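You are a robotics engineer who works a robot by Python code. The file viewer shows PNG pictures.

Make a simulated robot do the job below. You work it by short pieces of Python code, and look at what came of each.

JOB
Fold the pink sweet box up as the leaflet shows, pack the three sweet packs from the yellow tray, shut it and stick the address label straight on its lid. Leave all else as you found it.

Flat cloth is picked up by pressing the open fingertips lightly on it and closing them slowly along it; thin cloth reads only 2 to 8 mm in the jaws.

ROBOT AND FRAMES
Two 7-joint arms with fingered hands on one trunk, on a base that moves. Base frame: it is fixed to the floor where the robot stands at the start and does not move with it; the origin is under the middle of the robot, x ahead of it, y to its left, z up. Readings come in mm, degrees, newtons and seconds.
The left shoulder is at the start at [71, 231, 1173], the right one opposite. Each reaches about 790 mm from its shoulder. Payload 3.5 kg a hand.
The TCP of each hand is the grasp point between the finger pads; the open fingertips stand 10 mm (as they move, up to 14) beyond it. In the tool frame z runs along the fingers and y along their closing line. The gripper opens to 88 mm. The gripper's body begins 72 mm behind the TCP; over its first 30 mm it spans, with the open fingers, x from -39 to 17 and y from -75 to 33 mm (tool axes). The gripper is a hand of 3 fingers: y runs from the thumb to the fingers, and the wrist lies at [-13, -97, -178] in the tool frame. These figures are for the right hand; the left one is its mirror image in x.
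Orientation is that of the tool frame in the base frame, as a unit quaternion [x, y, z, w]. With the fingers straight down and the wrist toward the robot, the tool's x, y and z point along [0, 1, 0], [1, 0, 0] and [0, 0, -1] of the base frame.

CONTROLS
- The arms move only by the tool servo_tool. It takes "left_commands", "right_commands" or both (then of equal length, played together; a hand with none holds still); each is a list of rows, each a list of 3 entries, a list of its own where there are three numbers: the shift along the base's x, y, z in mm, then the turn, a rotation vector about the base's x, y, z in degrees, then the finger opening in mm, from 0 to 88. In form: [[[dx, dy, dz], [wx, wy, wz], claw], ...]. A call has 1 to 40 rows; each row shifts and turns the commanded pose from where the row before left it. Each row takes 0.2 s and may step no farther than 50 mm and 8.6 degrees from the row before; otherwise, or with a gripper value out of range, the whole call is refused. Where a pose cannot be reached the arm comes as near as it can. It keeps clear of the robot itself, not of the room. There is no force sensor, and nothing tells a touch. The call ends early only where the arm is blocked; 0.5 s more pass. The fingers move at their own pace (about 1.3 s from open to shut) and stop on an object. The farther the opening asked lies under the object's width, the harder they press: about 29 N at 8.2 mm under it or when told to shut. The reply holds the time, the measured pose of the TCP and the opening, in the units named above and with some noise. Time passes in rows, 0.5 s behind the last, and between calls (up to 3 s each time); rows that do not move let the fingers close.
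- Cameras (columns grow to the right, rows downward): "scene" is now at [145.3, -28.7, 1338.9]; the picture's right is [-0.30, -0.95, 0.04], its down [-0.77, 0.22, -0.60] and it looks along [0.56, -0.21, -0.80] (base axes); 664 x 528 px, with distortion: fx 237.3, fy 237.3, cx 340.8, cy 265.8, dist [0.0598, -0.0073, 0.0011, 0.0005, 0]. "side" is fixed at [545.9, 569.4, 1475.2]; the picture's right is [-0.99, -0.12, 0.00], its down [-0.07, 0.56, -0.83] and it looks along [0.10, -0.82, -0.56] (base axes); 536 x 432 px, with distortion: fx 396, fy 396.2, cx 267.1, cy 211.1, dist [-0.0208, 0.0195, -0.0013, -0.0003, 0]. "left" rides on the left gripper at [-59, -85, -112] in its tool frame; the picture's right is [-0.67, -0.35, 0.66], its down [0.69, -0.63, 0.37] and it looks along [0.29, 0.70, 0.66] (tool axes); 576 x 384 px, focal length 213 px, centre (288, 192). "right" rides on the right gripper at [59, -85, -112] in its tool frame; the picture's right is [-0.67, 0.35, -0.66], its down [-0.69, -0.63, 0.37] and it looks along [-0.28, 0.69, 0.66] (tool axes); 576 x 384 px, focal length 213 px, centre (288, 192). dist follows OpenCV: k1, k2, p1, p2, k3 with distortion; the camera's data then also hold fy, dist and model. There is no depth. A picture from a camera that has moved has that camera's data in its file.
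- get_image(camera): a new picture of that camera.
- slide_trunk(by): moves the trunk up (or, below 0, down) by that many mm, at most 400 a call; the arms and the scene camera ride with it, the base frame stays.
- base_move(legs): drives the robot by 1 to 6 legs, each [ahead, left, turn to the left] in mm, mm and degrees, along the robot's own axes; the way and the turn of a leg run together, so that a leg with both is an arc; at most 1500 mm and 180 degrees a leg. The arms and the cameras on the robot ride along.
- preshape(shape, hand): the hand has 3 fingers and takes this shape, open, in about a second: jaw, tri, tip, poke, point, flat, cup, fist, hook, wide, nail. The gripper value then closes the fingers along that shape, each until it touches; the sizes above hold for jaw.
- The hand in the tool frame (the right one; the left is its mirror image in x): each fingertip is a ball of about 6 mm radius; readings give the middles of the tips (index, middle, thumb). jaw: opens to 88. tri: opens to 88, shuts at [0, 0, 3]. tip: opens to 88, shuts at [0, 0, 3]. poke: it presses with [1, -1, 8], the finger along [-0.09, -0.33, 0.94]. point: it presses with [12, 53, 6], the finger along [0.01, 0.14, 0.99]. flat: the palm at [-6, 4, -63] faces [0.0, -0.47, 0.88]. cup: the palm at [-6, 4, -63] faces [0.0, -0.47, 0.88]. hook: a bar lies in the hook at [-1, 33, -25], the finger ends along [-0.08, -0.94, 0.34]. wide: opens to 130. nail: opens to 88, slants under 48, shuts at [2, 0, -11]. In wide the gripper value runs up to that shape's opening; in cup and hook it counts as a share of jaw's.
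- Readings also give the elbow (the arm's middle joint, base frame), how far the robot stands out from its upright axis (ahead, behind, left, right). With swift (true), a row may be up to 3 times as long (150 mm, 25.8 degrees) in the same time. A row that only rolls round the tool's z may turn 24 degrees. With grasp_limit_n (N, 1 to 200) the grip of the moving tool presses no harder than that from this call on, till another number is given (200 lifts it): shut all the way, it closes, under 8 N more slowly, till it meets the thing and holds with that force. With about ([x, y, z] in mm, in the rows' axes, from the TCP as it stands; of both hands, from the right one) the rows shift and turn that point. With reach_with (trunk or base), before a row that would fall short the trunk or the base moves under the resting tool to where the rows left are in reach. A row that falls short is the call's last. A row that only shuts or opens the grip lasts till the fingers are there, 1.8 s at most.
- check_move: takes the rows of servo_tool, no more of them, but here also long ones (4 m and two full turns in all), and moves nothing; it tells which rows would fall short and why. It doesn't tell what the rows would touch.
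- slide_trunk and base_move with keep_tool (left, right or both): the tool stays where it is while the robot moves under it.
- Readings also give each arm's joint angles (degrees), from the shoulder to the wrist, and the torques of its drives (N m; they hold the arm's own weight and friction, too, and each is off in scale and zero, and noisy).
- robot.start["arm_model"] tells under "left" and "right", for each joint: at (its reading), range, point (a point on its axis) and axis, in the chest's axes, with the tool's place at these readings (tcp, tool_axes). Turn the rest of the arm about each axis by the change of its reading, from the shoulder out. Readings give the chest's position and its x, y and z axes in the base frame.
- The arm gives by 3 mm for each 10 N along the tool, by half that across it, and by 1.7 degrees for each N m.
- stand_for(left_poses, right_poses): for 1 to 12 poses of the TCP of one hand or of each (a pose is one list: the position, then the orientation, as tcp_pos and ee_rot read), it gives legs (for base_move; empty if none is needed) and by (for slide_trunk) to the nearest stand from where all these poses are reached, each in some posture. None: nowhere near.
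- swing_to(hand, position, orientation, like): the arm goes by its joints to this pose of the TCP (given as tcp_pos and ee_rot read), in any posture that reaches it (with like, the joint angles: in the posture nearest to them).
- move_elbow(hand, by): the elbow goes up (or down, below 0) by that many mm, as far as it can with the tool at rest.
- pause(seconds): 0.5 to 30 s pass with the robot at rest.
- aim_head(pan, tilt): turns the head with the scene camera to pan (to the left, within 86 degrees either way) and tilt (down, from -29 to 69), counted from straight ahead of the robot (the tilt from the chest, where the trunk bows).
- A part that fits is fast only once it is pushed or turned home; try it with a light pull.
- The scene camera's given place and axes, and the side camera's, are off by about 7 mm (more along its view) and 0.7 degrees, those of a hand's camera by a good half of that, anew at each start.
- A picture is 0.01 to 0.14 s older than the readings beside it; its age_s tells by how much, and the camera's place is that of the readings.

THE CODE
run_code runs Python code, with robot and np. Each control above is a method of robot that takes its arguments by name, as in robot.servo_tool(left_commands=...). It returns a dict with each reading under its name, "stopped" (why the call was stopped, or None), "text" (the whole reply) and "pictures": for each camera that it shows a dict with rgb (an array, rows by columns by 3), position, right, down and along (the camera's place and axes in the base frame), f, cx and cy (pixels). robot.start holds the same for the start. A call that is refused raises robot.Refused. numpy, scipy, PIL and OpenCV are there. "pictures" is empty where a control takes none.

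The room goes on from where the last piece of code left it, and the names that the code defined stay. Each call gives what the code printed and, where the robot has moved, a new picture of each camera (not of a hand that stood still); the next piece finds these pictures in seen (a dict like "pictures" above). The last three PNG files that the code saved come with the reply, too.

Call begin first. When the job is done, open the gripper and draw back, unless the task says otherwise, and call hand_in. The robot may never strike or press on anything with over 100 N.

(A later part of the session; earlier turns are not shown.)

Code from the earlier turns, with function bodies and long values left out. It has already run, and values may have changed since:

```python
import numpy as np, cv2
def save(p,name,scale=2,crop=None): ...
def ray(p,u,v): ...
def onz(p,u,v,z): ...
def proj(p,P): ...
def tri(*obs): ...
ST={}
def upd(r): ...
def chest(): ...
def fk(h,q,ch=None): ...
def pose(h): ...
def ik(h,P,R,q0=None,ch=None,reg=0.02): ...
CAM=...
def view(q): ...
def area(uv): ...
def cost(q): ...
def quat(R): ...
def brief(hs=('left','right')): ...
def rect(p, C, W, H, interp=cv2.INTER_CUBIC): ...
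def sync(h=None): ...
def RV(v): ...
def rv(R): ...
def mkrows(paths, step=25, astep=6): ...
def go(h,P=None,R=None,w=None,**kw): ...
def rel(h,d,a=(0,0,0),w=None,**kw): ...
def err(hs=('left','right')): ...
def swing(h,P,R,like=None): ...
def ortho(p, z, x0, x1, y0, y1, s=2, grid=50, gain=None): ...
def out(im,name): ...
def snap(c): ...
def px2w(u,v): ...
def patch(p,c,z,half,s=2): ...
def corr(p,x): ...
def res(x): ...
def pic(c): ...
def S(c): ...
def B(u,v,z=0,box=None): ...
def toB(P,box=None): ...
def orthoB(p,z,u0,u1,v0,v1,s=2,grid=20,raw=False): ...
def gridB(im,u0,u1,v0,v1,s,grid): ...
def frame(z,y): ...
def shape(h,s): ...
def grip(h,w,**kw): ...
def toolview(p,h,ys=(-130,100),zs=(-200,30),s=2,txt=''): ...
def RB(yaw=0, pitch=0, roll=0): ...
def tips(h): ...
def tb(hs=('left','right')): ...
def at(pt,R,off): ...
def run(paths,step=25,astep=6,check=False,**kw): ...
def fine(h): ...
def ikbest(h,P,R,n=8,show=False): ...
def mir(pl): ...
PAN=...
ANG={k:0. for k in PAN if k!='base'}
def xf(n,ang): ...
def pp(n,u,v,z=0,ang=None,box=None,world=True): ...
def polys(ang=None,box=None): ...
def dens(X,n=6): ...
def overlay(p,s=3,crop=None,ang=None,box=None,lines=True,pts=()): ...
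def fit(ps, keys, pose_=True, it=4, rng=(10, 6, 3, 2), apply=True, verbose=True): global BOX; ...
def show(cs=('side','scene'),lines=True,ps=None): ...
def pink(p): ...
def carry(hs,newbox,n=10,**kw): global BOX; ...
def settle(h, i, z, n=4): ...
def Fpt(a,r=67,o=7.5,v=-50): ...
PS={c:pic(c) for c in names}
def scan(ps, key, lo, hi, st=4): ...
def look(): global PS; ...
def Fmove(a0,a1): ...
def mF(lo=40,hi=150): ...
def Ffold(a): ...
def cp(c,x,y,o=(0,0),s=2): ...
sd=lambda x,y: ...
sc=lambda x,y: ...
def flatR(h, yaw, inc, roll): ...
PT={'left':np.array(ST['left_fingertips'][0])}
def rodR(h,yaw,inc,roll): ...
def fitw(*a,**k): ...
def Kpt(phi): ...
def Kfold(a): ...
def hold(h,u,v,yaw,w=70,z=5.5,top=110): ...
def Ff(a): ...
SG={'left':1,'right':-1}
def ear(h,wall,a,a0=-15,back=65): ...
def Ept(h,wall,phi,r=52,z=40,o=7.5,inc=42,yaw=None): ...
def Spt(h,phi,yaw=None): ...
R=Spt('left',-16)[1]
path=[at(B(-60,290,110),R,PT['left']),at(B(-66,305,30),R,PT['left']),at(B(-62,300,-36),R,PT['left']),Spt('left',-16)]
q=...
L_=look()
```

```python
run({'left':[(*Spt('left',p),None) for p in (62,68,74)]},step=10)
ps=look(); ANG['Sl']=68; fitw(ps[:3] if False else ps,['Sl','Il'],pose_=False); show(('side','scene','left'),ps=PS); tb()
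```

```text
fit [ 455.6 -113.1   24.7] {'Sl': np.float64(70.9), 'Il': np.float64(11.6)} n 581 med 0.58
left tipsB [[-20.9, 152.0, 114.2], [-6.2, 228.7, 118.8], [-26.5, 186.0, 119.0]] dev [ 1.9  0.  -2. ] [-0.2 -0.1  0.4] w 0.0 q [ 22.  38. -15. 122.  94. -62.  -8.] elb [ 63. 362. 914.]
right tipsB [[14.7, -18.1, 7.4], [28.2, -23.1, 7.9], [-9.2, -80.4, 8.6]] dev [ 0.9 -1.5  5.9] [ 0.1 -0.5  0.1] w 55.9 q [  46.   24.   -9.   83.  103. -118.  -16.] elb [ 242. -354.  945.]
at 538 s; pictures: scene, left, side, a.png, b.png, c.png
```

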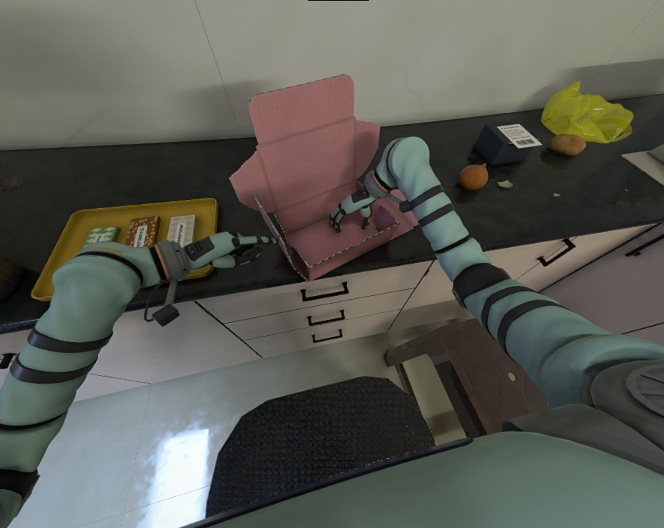

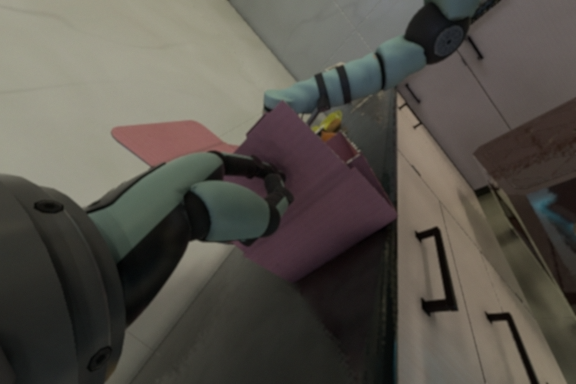

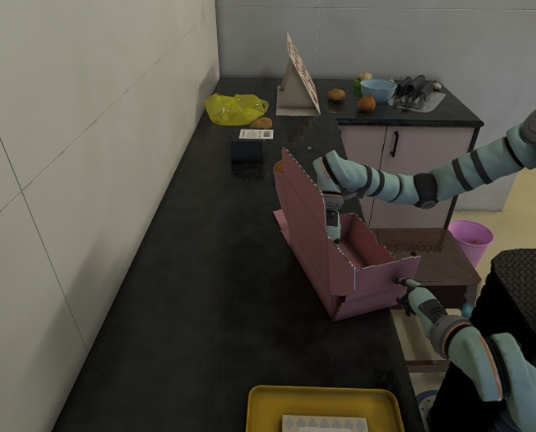

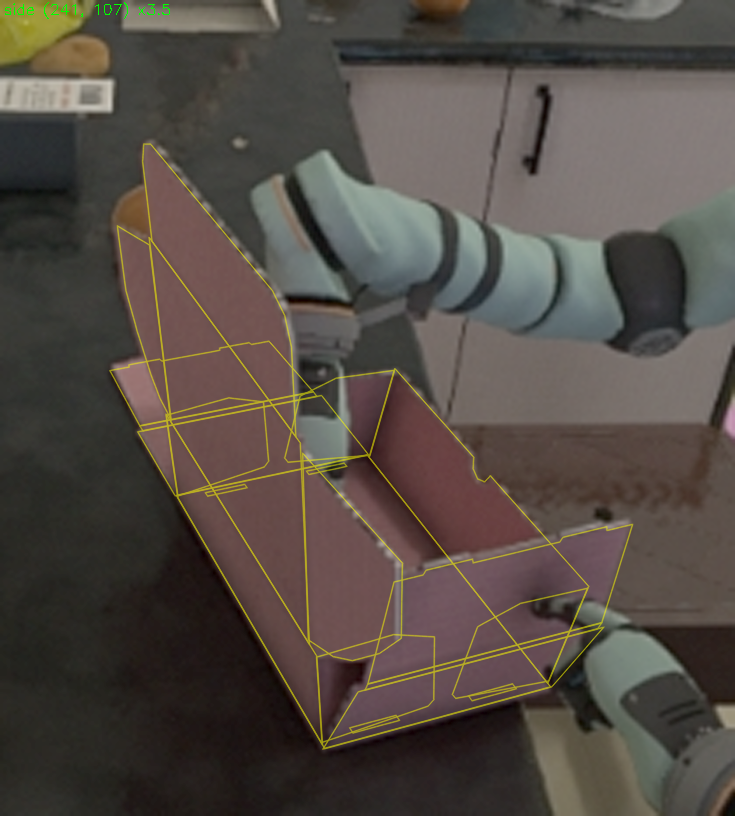

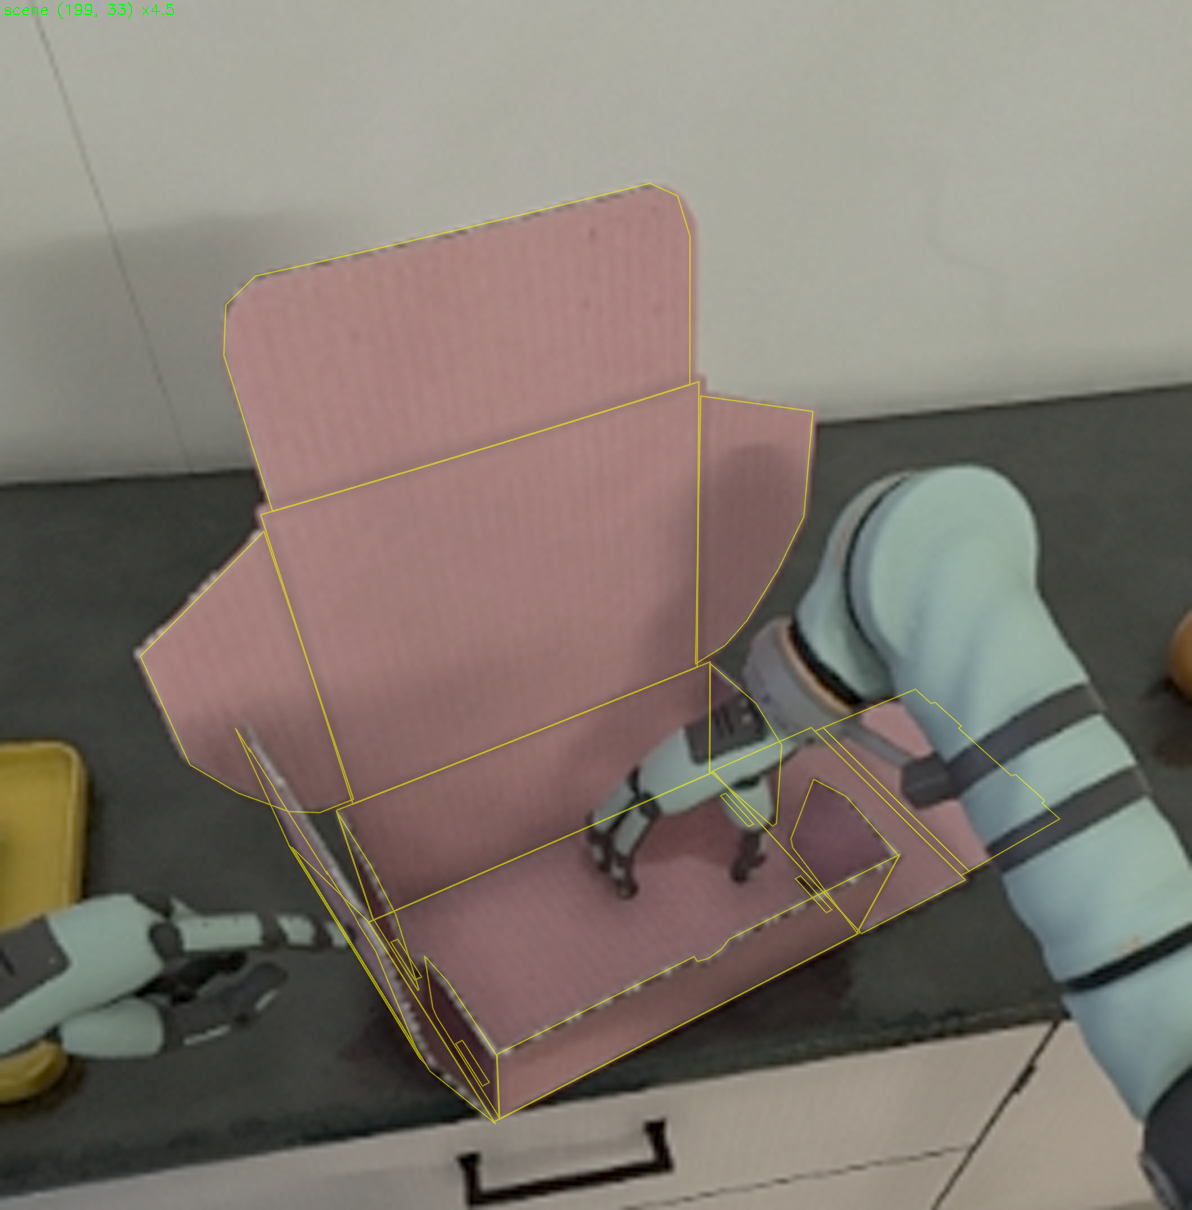

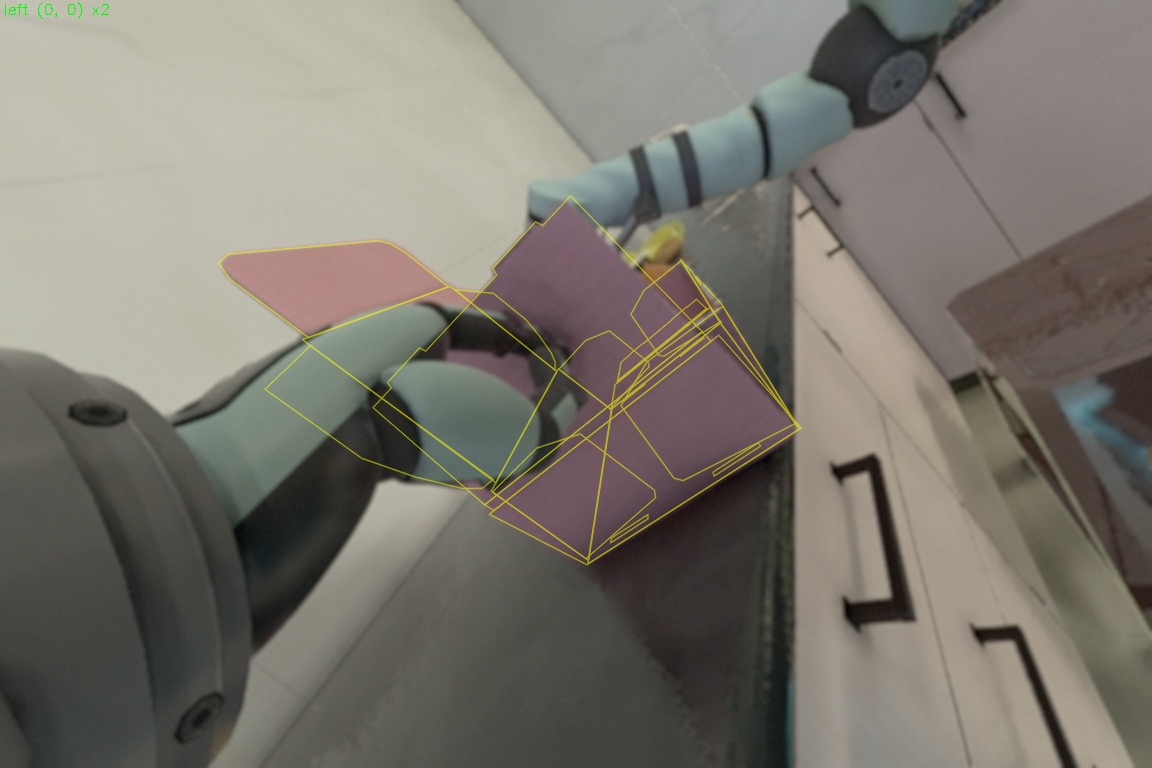

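```python
run({'left':[(*Spt('left',p),None) for p in (80,86,91)]},step=10)
ps=look(); ANG['Sl']=85; ANG['Il']=18; fitw(ps,['Sl','Il'],pose_=False); show(('side','scene','left'),ps=PS); tb()
```

```text
fit [ 455.6 -113.1   24.7] {'Sl': np.float64(88.8), 'Il': np.float64(9.2)} n 598 med 0.52
left tipsB [[-22.7, 118.5, 116.6], [-3.9, 192.5, 123.6], [-27.2, 151.4, 121.5]] dev [-0.8  0.4 -4.1] [-0.2 -0.2  0.3] w 80.6 q [ 29.  34. -19. 118.  93. -64. -10.] elb [101. 344. 915.]
right tipsB [[14.7, -18.2, 7.4], [28.2, -23.1, 7.9], [-9.3, -80.4, 8.6]] dev [ 0.9 -1.6  5.9] [ 0.1 -0.5  0.1] w 56.1 q [  46.   24.   -9.   82.  103. -117.  -16.] elb [ 239. -353.  944.]
at 540 s; pictures: scene, left, side, a.png, b.png, c.png
```

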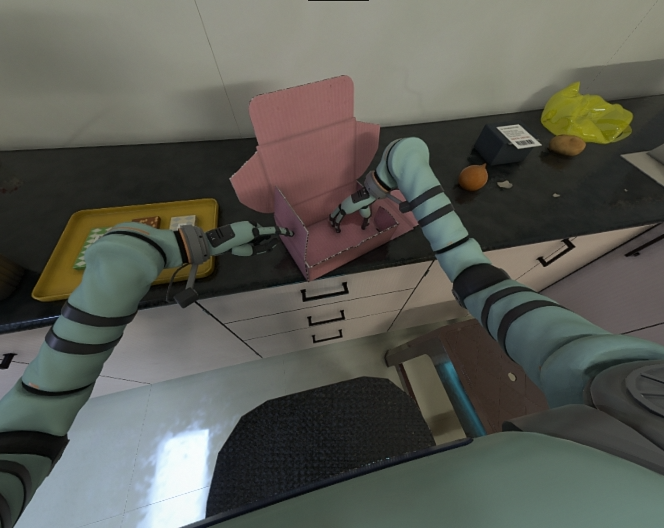

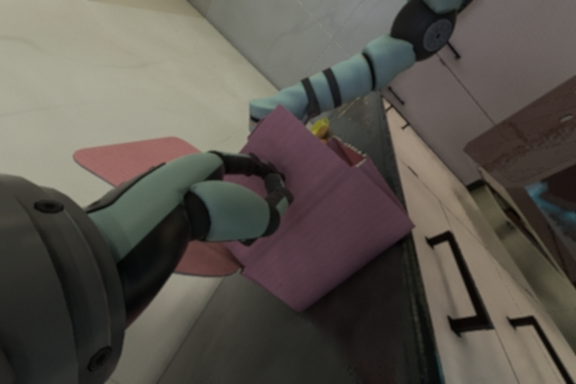

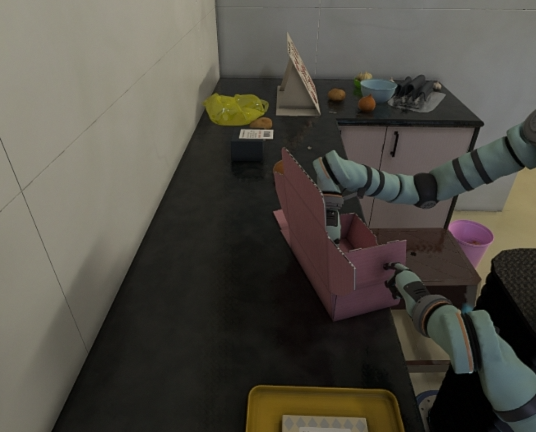

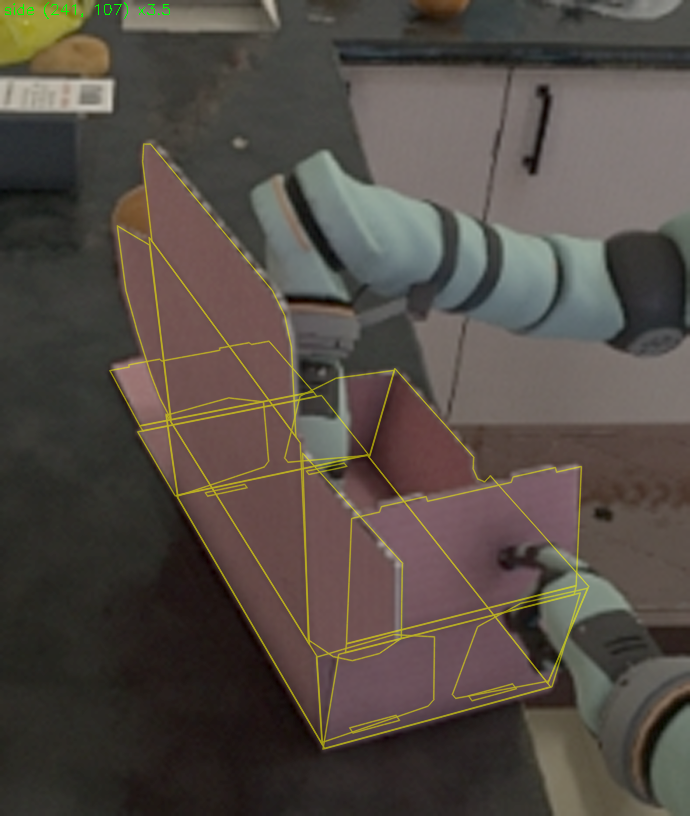

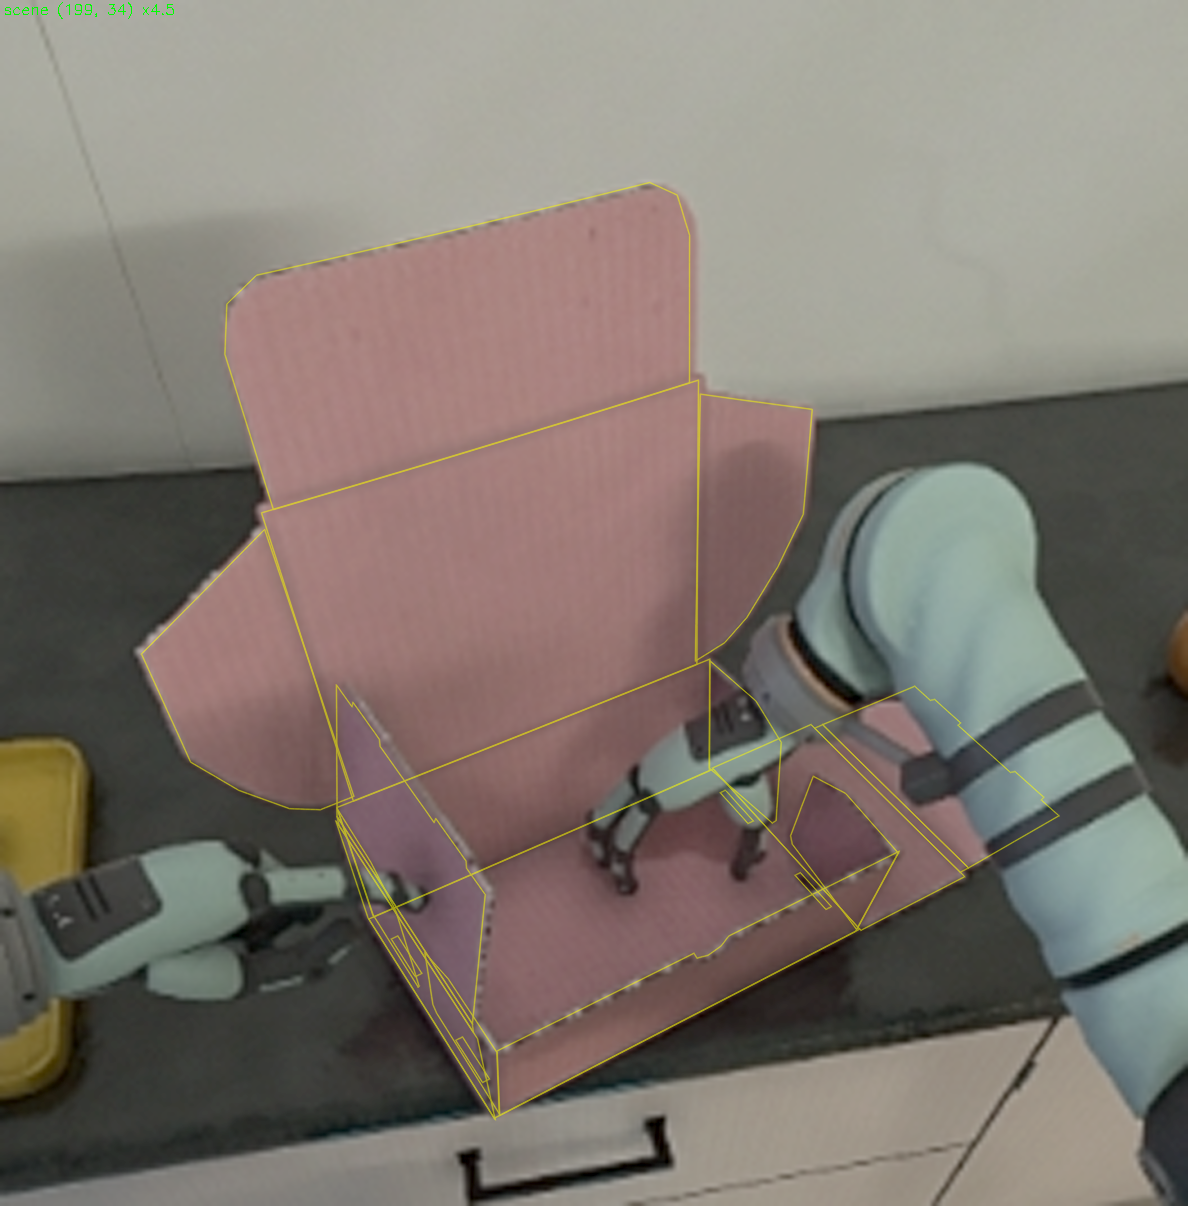

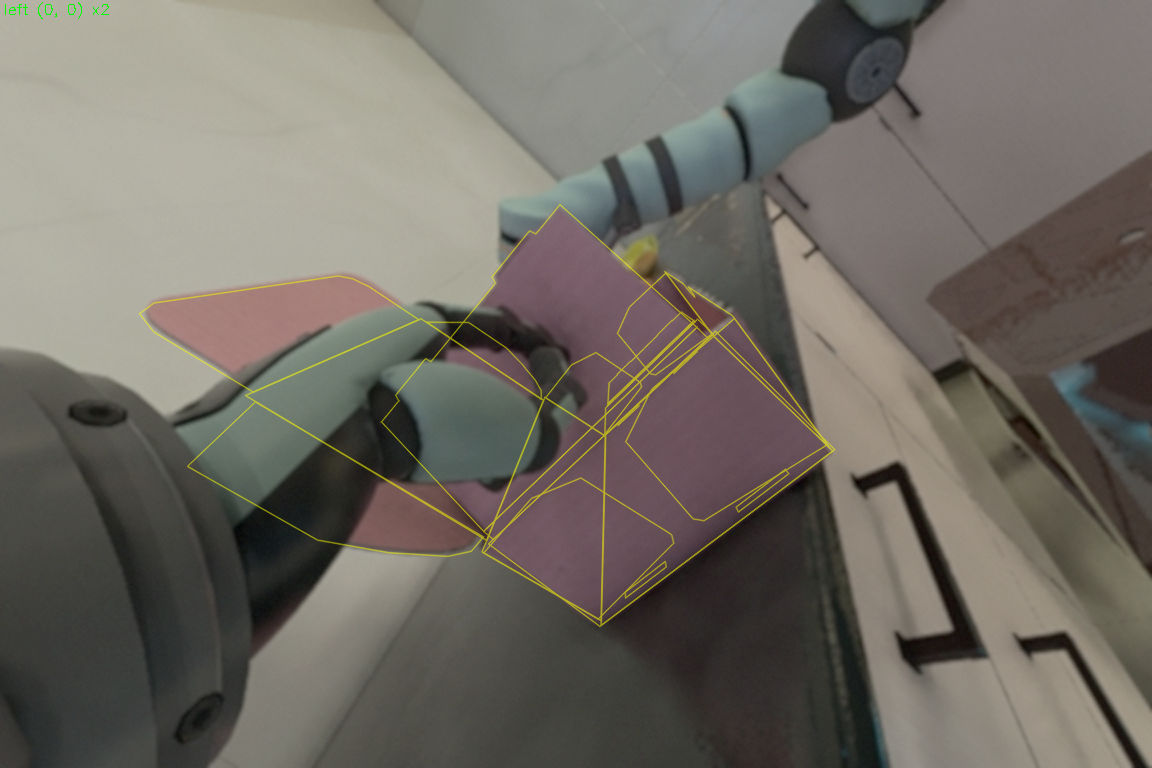

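```python
def Ipt(h,psi,r=48,u=-15,yaw=90,inc=None,dv=0):
    s=SG[h];a=np.radians(psi)
    hv=np.interp(psi,[0,90,180],[118,113,111.5])+dv;hz=np.interp(psi,[0,90,180],[84,80,78])
    v=hv-r*np.sin(a)+8*np.cos(a);z=hz+r*np.cos(a)+8*np.sin(a)
    if inc is None: inc=np.interp(psi,[15,60,90,130],[30,45,62,85])
    return at(B(u,s*v,z),rodR(h,-s*yaw,inc,0),PT[h])
path=[(*Ipt('left',p,r=np.interp(p,[20,60],[38,48])),None) for p in (25,37,50,62,75,88,100,112,125)]
run({'left':path},step=10,check=True)
```

```text
15 every row is in reach
left fingertips at the last pose, as now bent (base frame): [[413.0, -56.0, 909.0], [413.0, -12.0, 972.0], [401.0, -42.0, 938.0]]
at 540 s; pictures: scene, side
```

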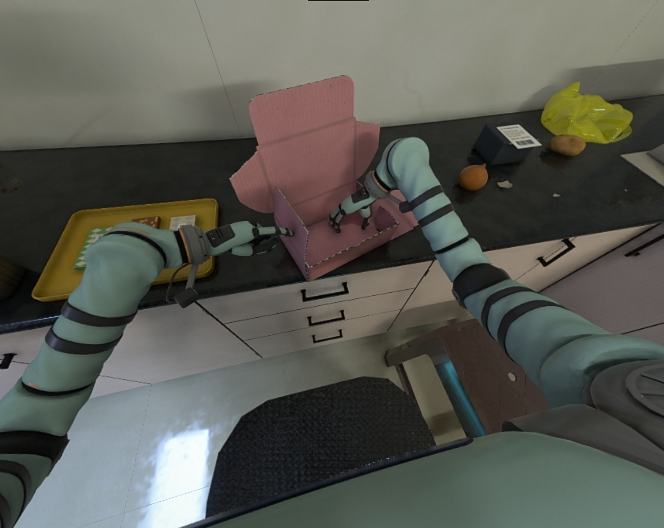

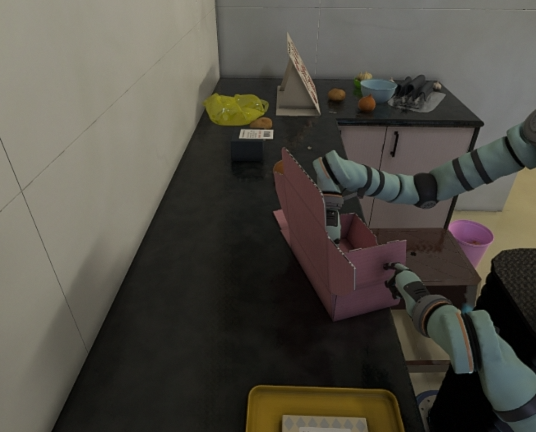

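```python
run({'left':path[:4]},step=10)
ps=look(); ANG['Rl']=20; ANG['Il']=40; fitw(ps,['Sl','Il'],pose_=False); show(('side','scene','left'),ps=PS); tb()
```

```text
fit [ 455.6 -113.1   24.7] {'Sl': np.float64(86.8), 'Il': np.float64(41.9)} n 576 med 0.58
left tipsB [[-13.5, 78.7, 108.6], [5.2, 148.9, 136.2], [-18.1, 109.9, 122.7]] dev [ 1.4  1.8 -3.2] [-0.2 -0.4  0.2] w 80.6 q [ 46.  36. -30. 113.  89. -77.  10.] elb [177. 335. 965.]
right tipsB [[14.7, -18.2, 7.4], [28.2, -23.1, 7.9], [-9.3, -80.4, 8.6]] dev [ 0.9 -1.6  5.9] [ 0.1 -0.5  0.1] w 56.2 q [  46.   24.   -9.   83.  103. -117.  -16.] elb [ 239. -353.  944.]
at 541 s; pictures: scene, left, side, a.png, b.png, c.png
```

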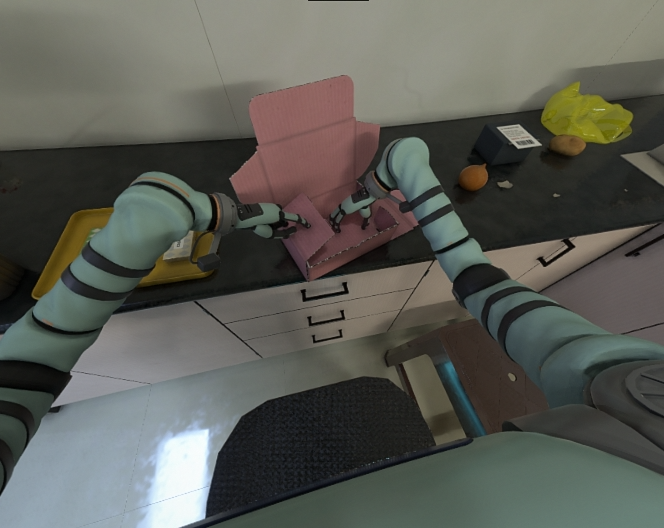

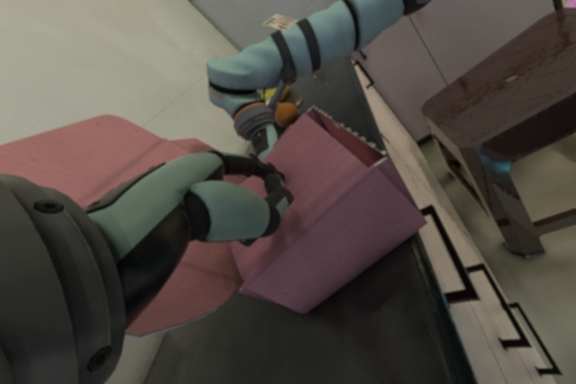

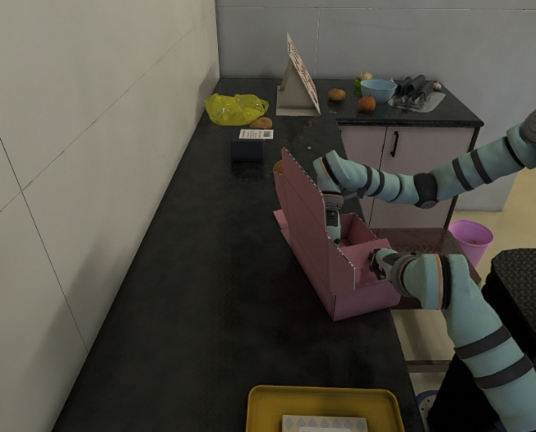

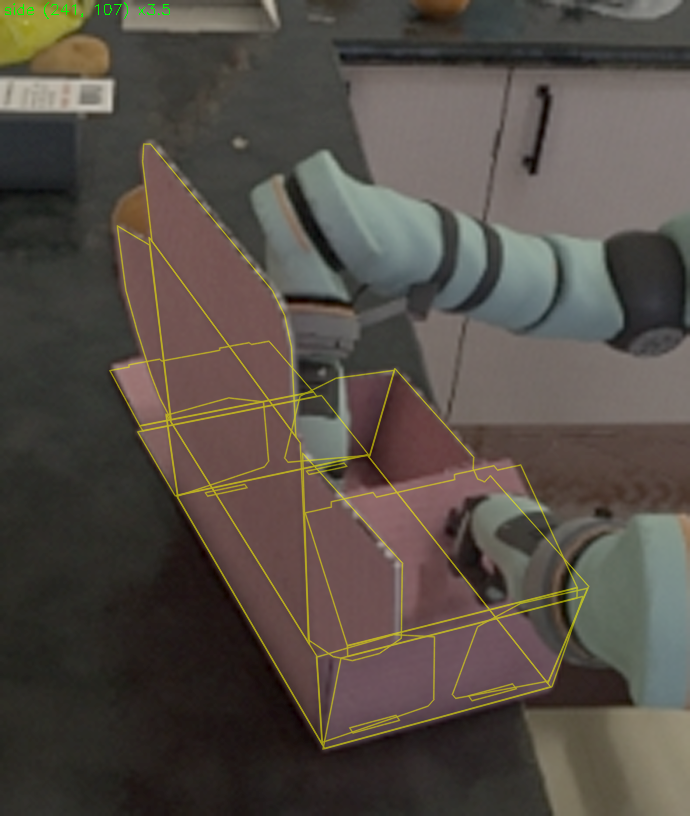

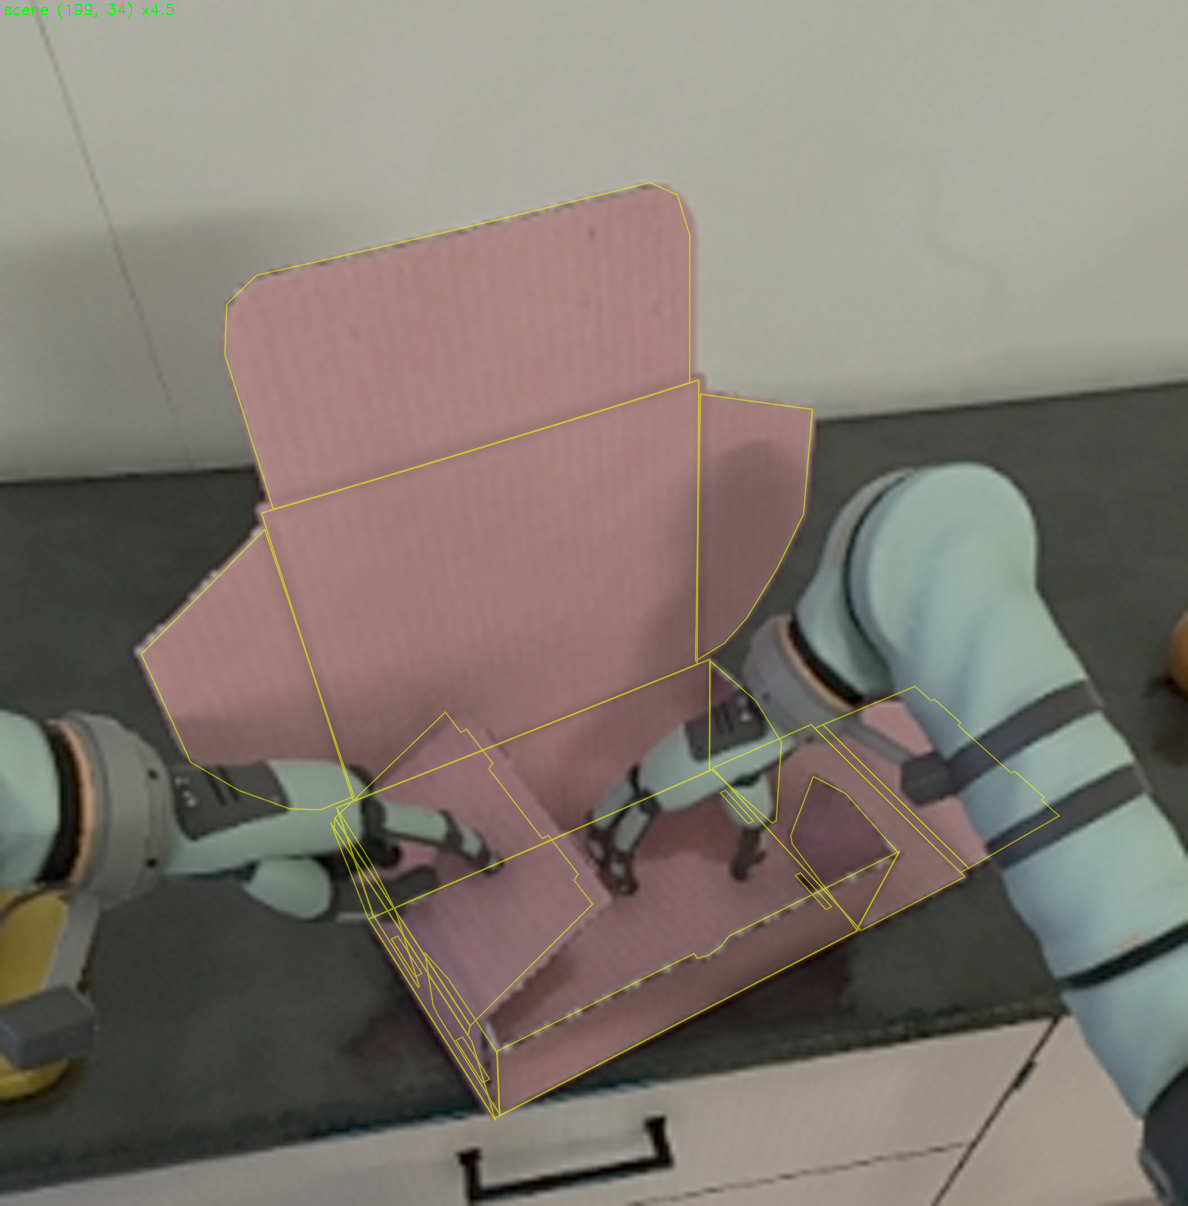

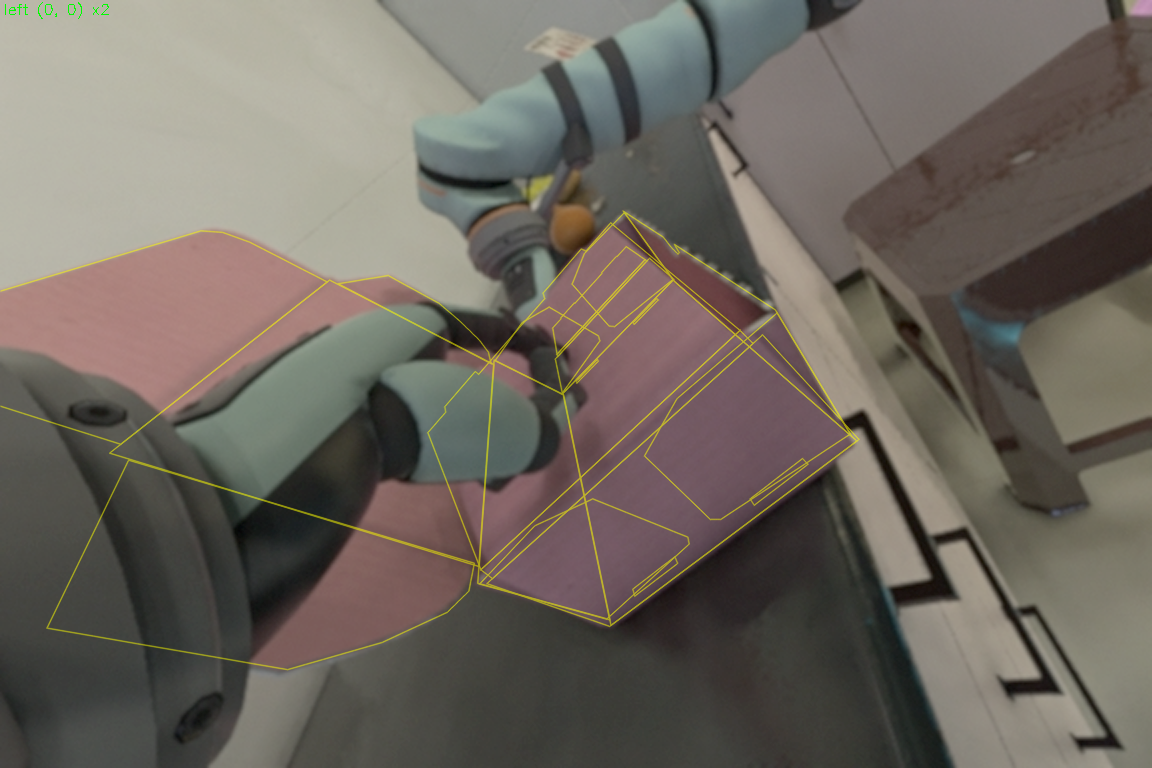

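```python
run({'left':path[4:8]},step=10)
ps=look(); ANG['Sl']=89; ANG['Rl']=55; ANG['Il']=57; show(('side','scene','left'),ps=PS); tb()
```

```text
left tipsB [[-15.7, 64.8, 68.3], [4.2, 113.6, 126.6], [-19.0, 85.6, 96.3]] dev [ 0.4 -0.6 -1.4] [-0.4 -0.5  0.2] w 0.0 q [ 68.  33. -48. 101.  99. -99.  31.] elb [ 250.  291. 1040.]
right tipsB [[14.6, -18.5, 7.4], [28.1, -23.5, 7.9], [-9.5, -80.7, 8.6]] dev [ 0.8 -1.8  5.9] [ 0.1 -0.5  0. ] w 56.2 q [  46.   24.   -9.   83.  103. -118.  -16.] elb [ 240. -356.  942.]
at 543 s; pictures: scene, left, side, a.png, b.png, c.png
```

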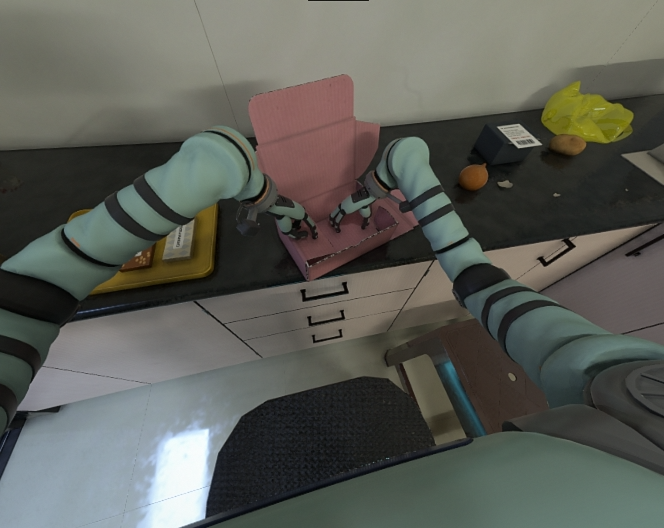

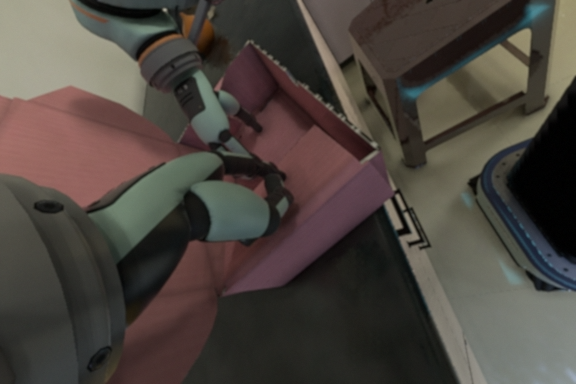

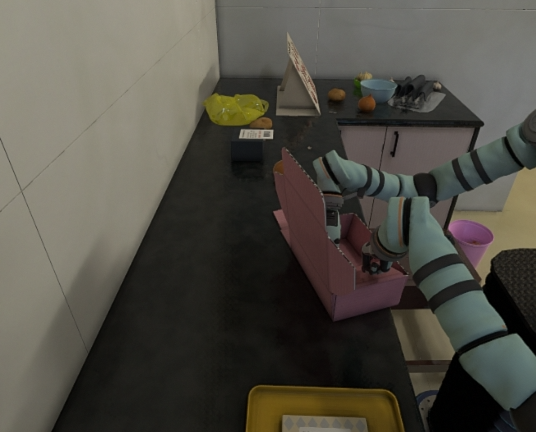

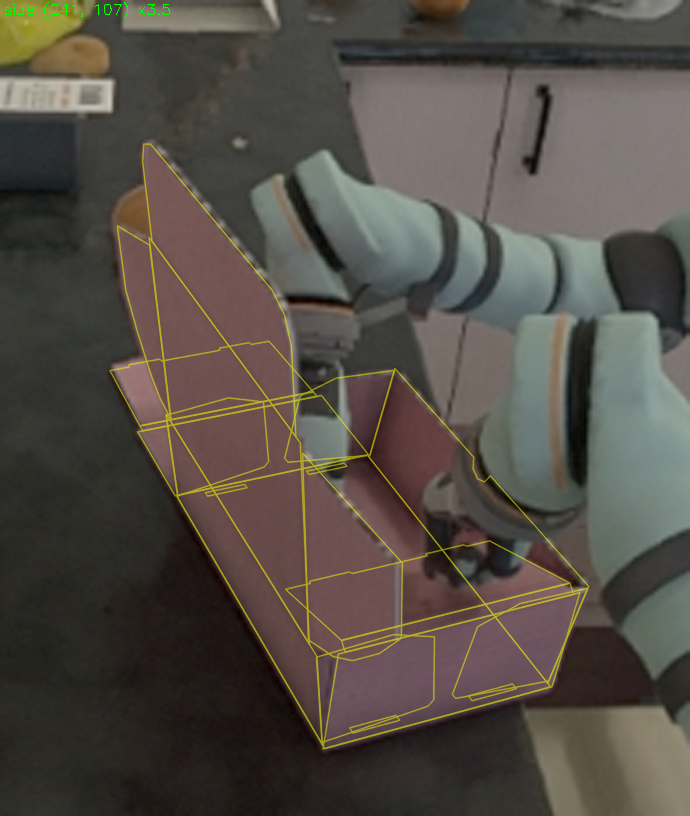

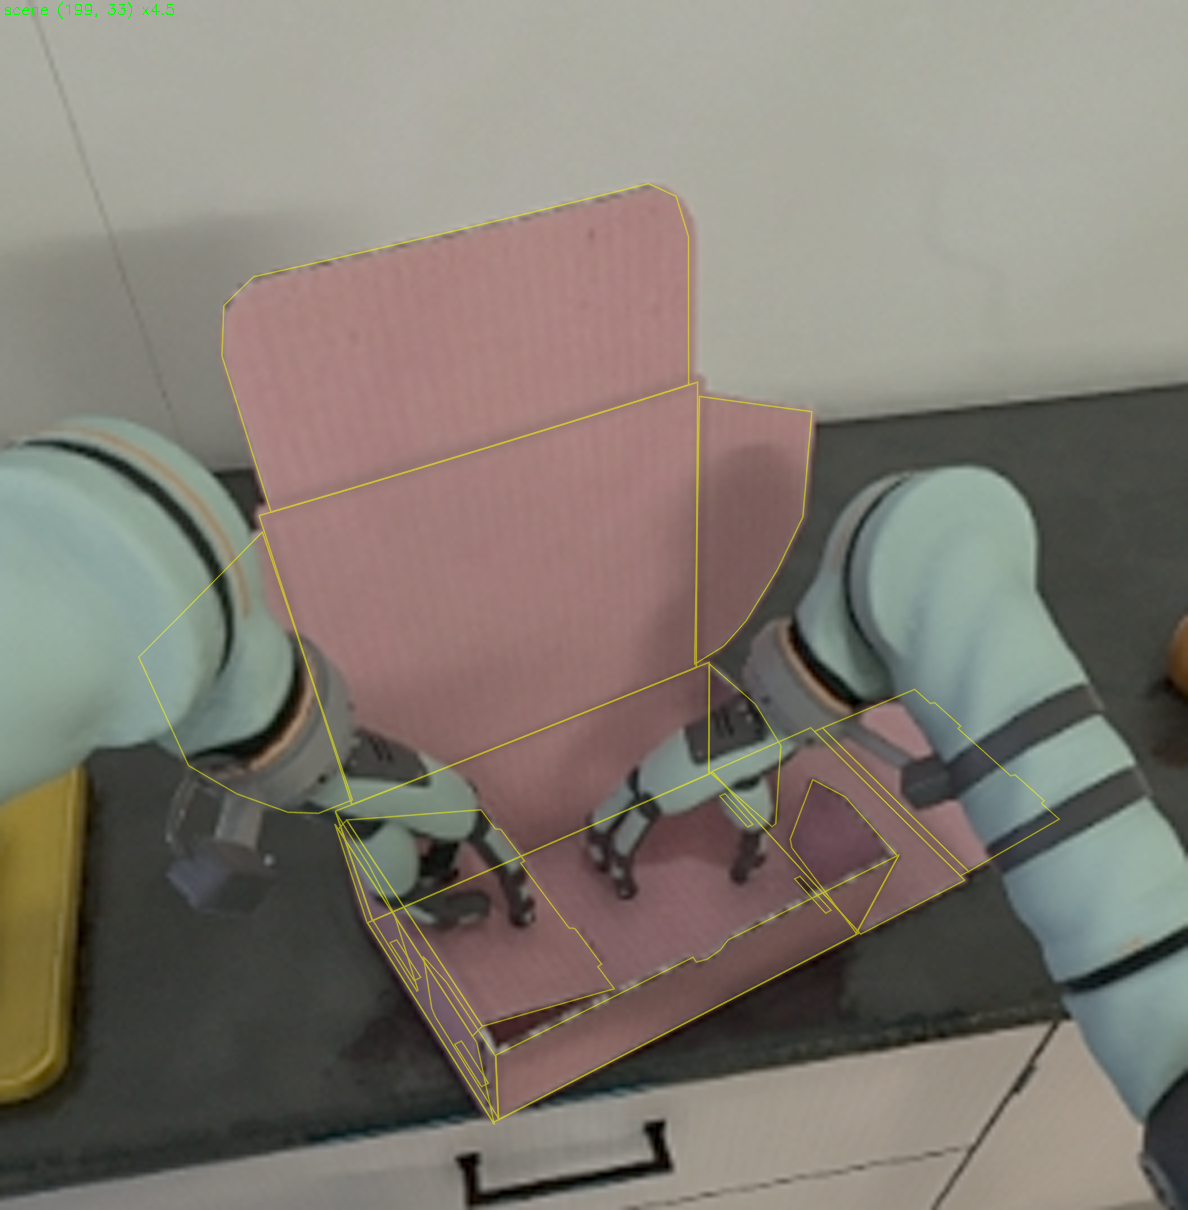

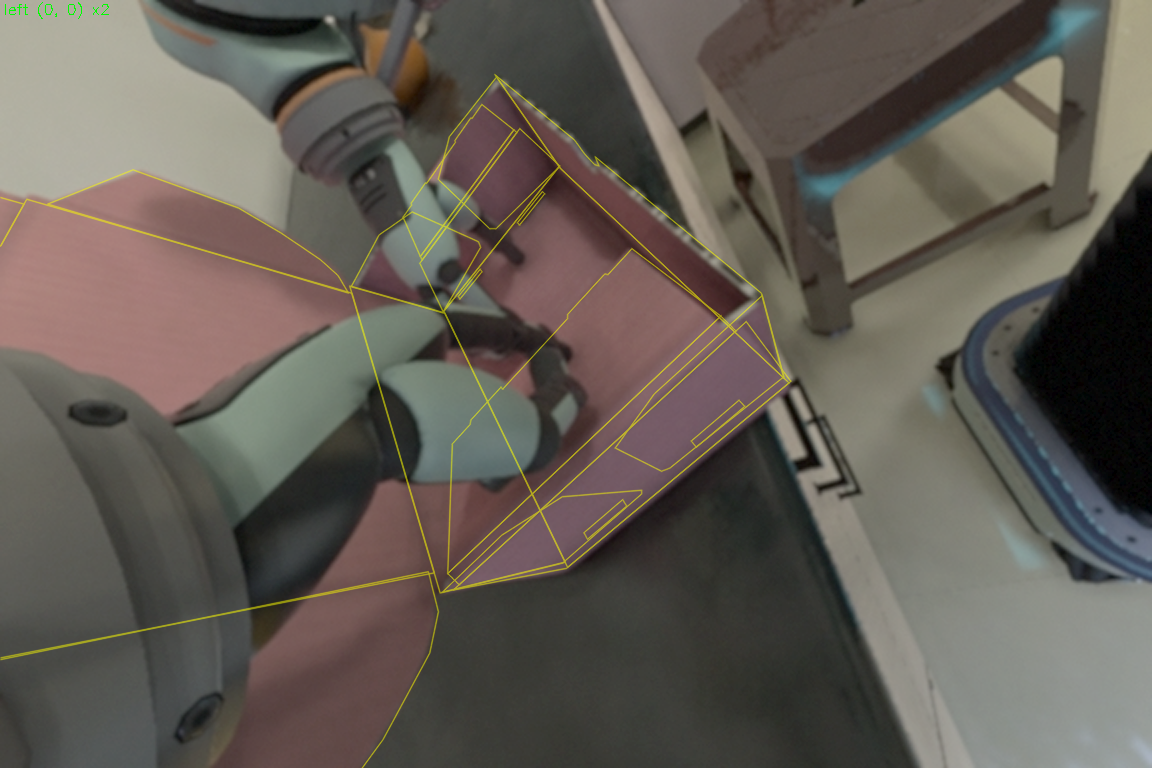

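```python
run({'left':[(*Ipt('left',p,r=50),None) for p in (124,135)]},step=6)
ps=look(); ANG['Sl']=89; ANG['Rl']=67; ANG['Il']=68; show(('side','scene','left'),ps=PS); tb()
```

```text
left tipsB [[-14.5, 68.6, 48.8], [5.2, 107.1, 114.6], [-18.3, 85.2, 79.7]] dev [ 1.1 -1.6 -1.6] [-0.3 -0.2 -0.1] w 0.0 q [  74.   30.  -54.   94.  105. -106.   35.] elb [ 266.  270. 1060.]
right tipsB [[14.6, -18.6, 7.4], [28.1, -23.6, 7.9], [-9.5, -80.8, 8.6]] dev [ 0.7 -1.9  5.9] [ 0.1 -0.5  0. ] w 56.4 q [  46.   24.   -9.   83.  103. -118.  -16.] elb [ 240. -356.  942.]
at 545 s; pictures: scene, left, side, a.png, b.png, c.png
```

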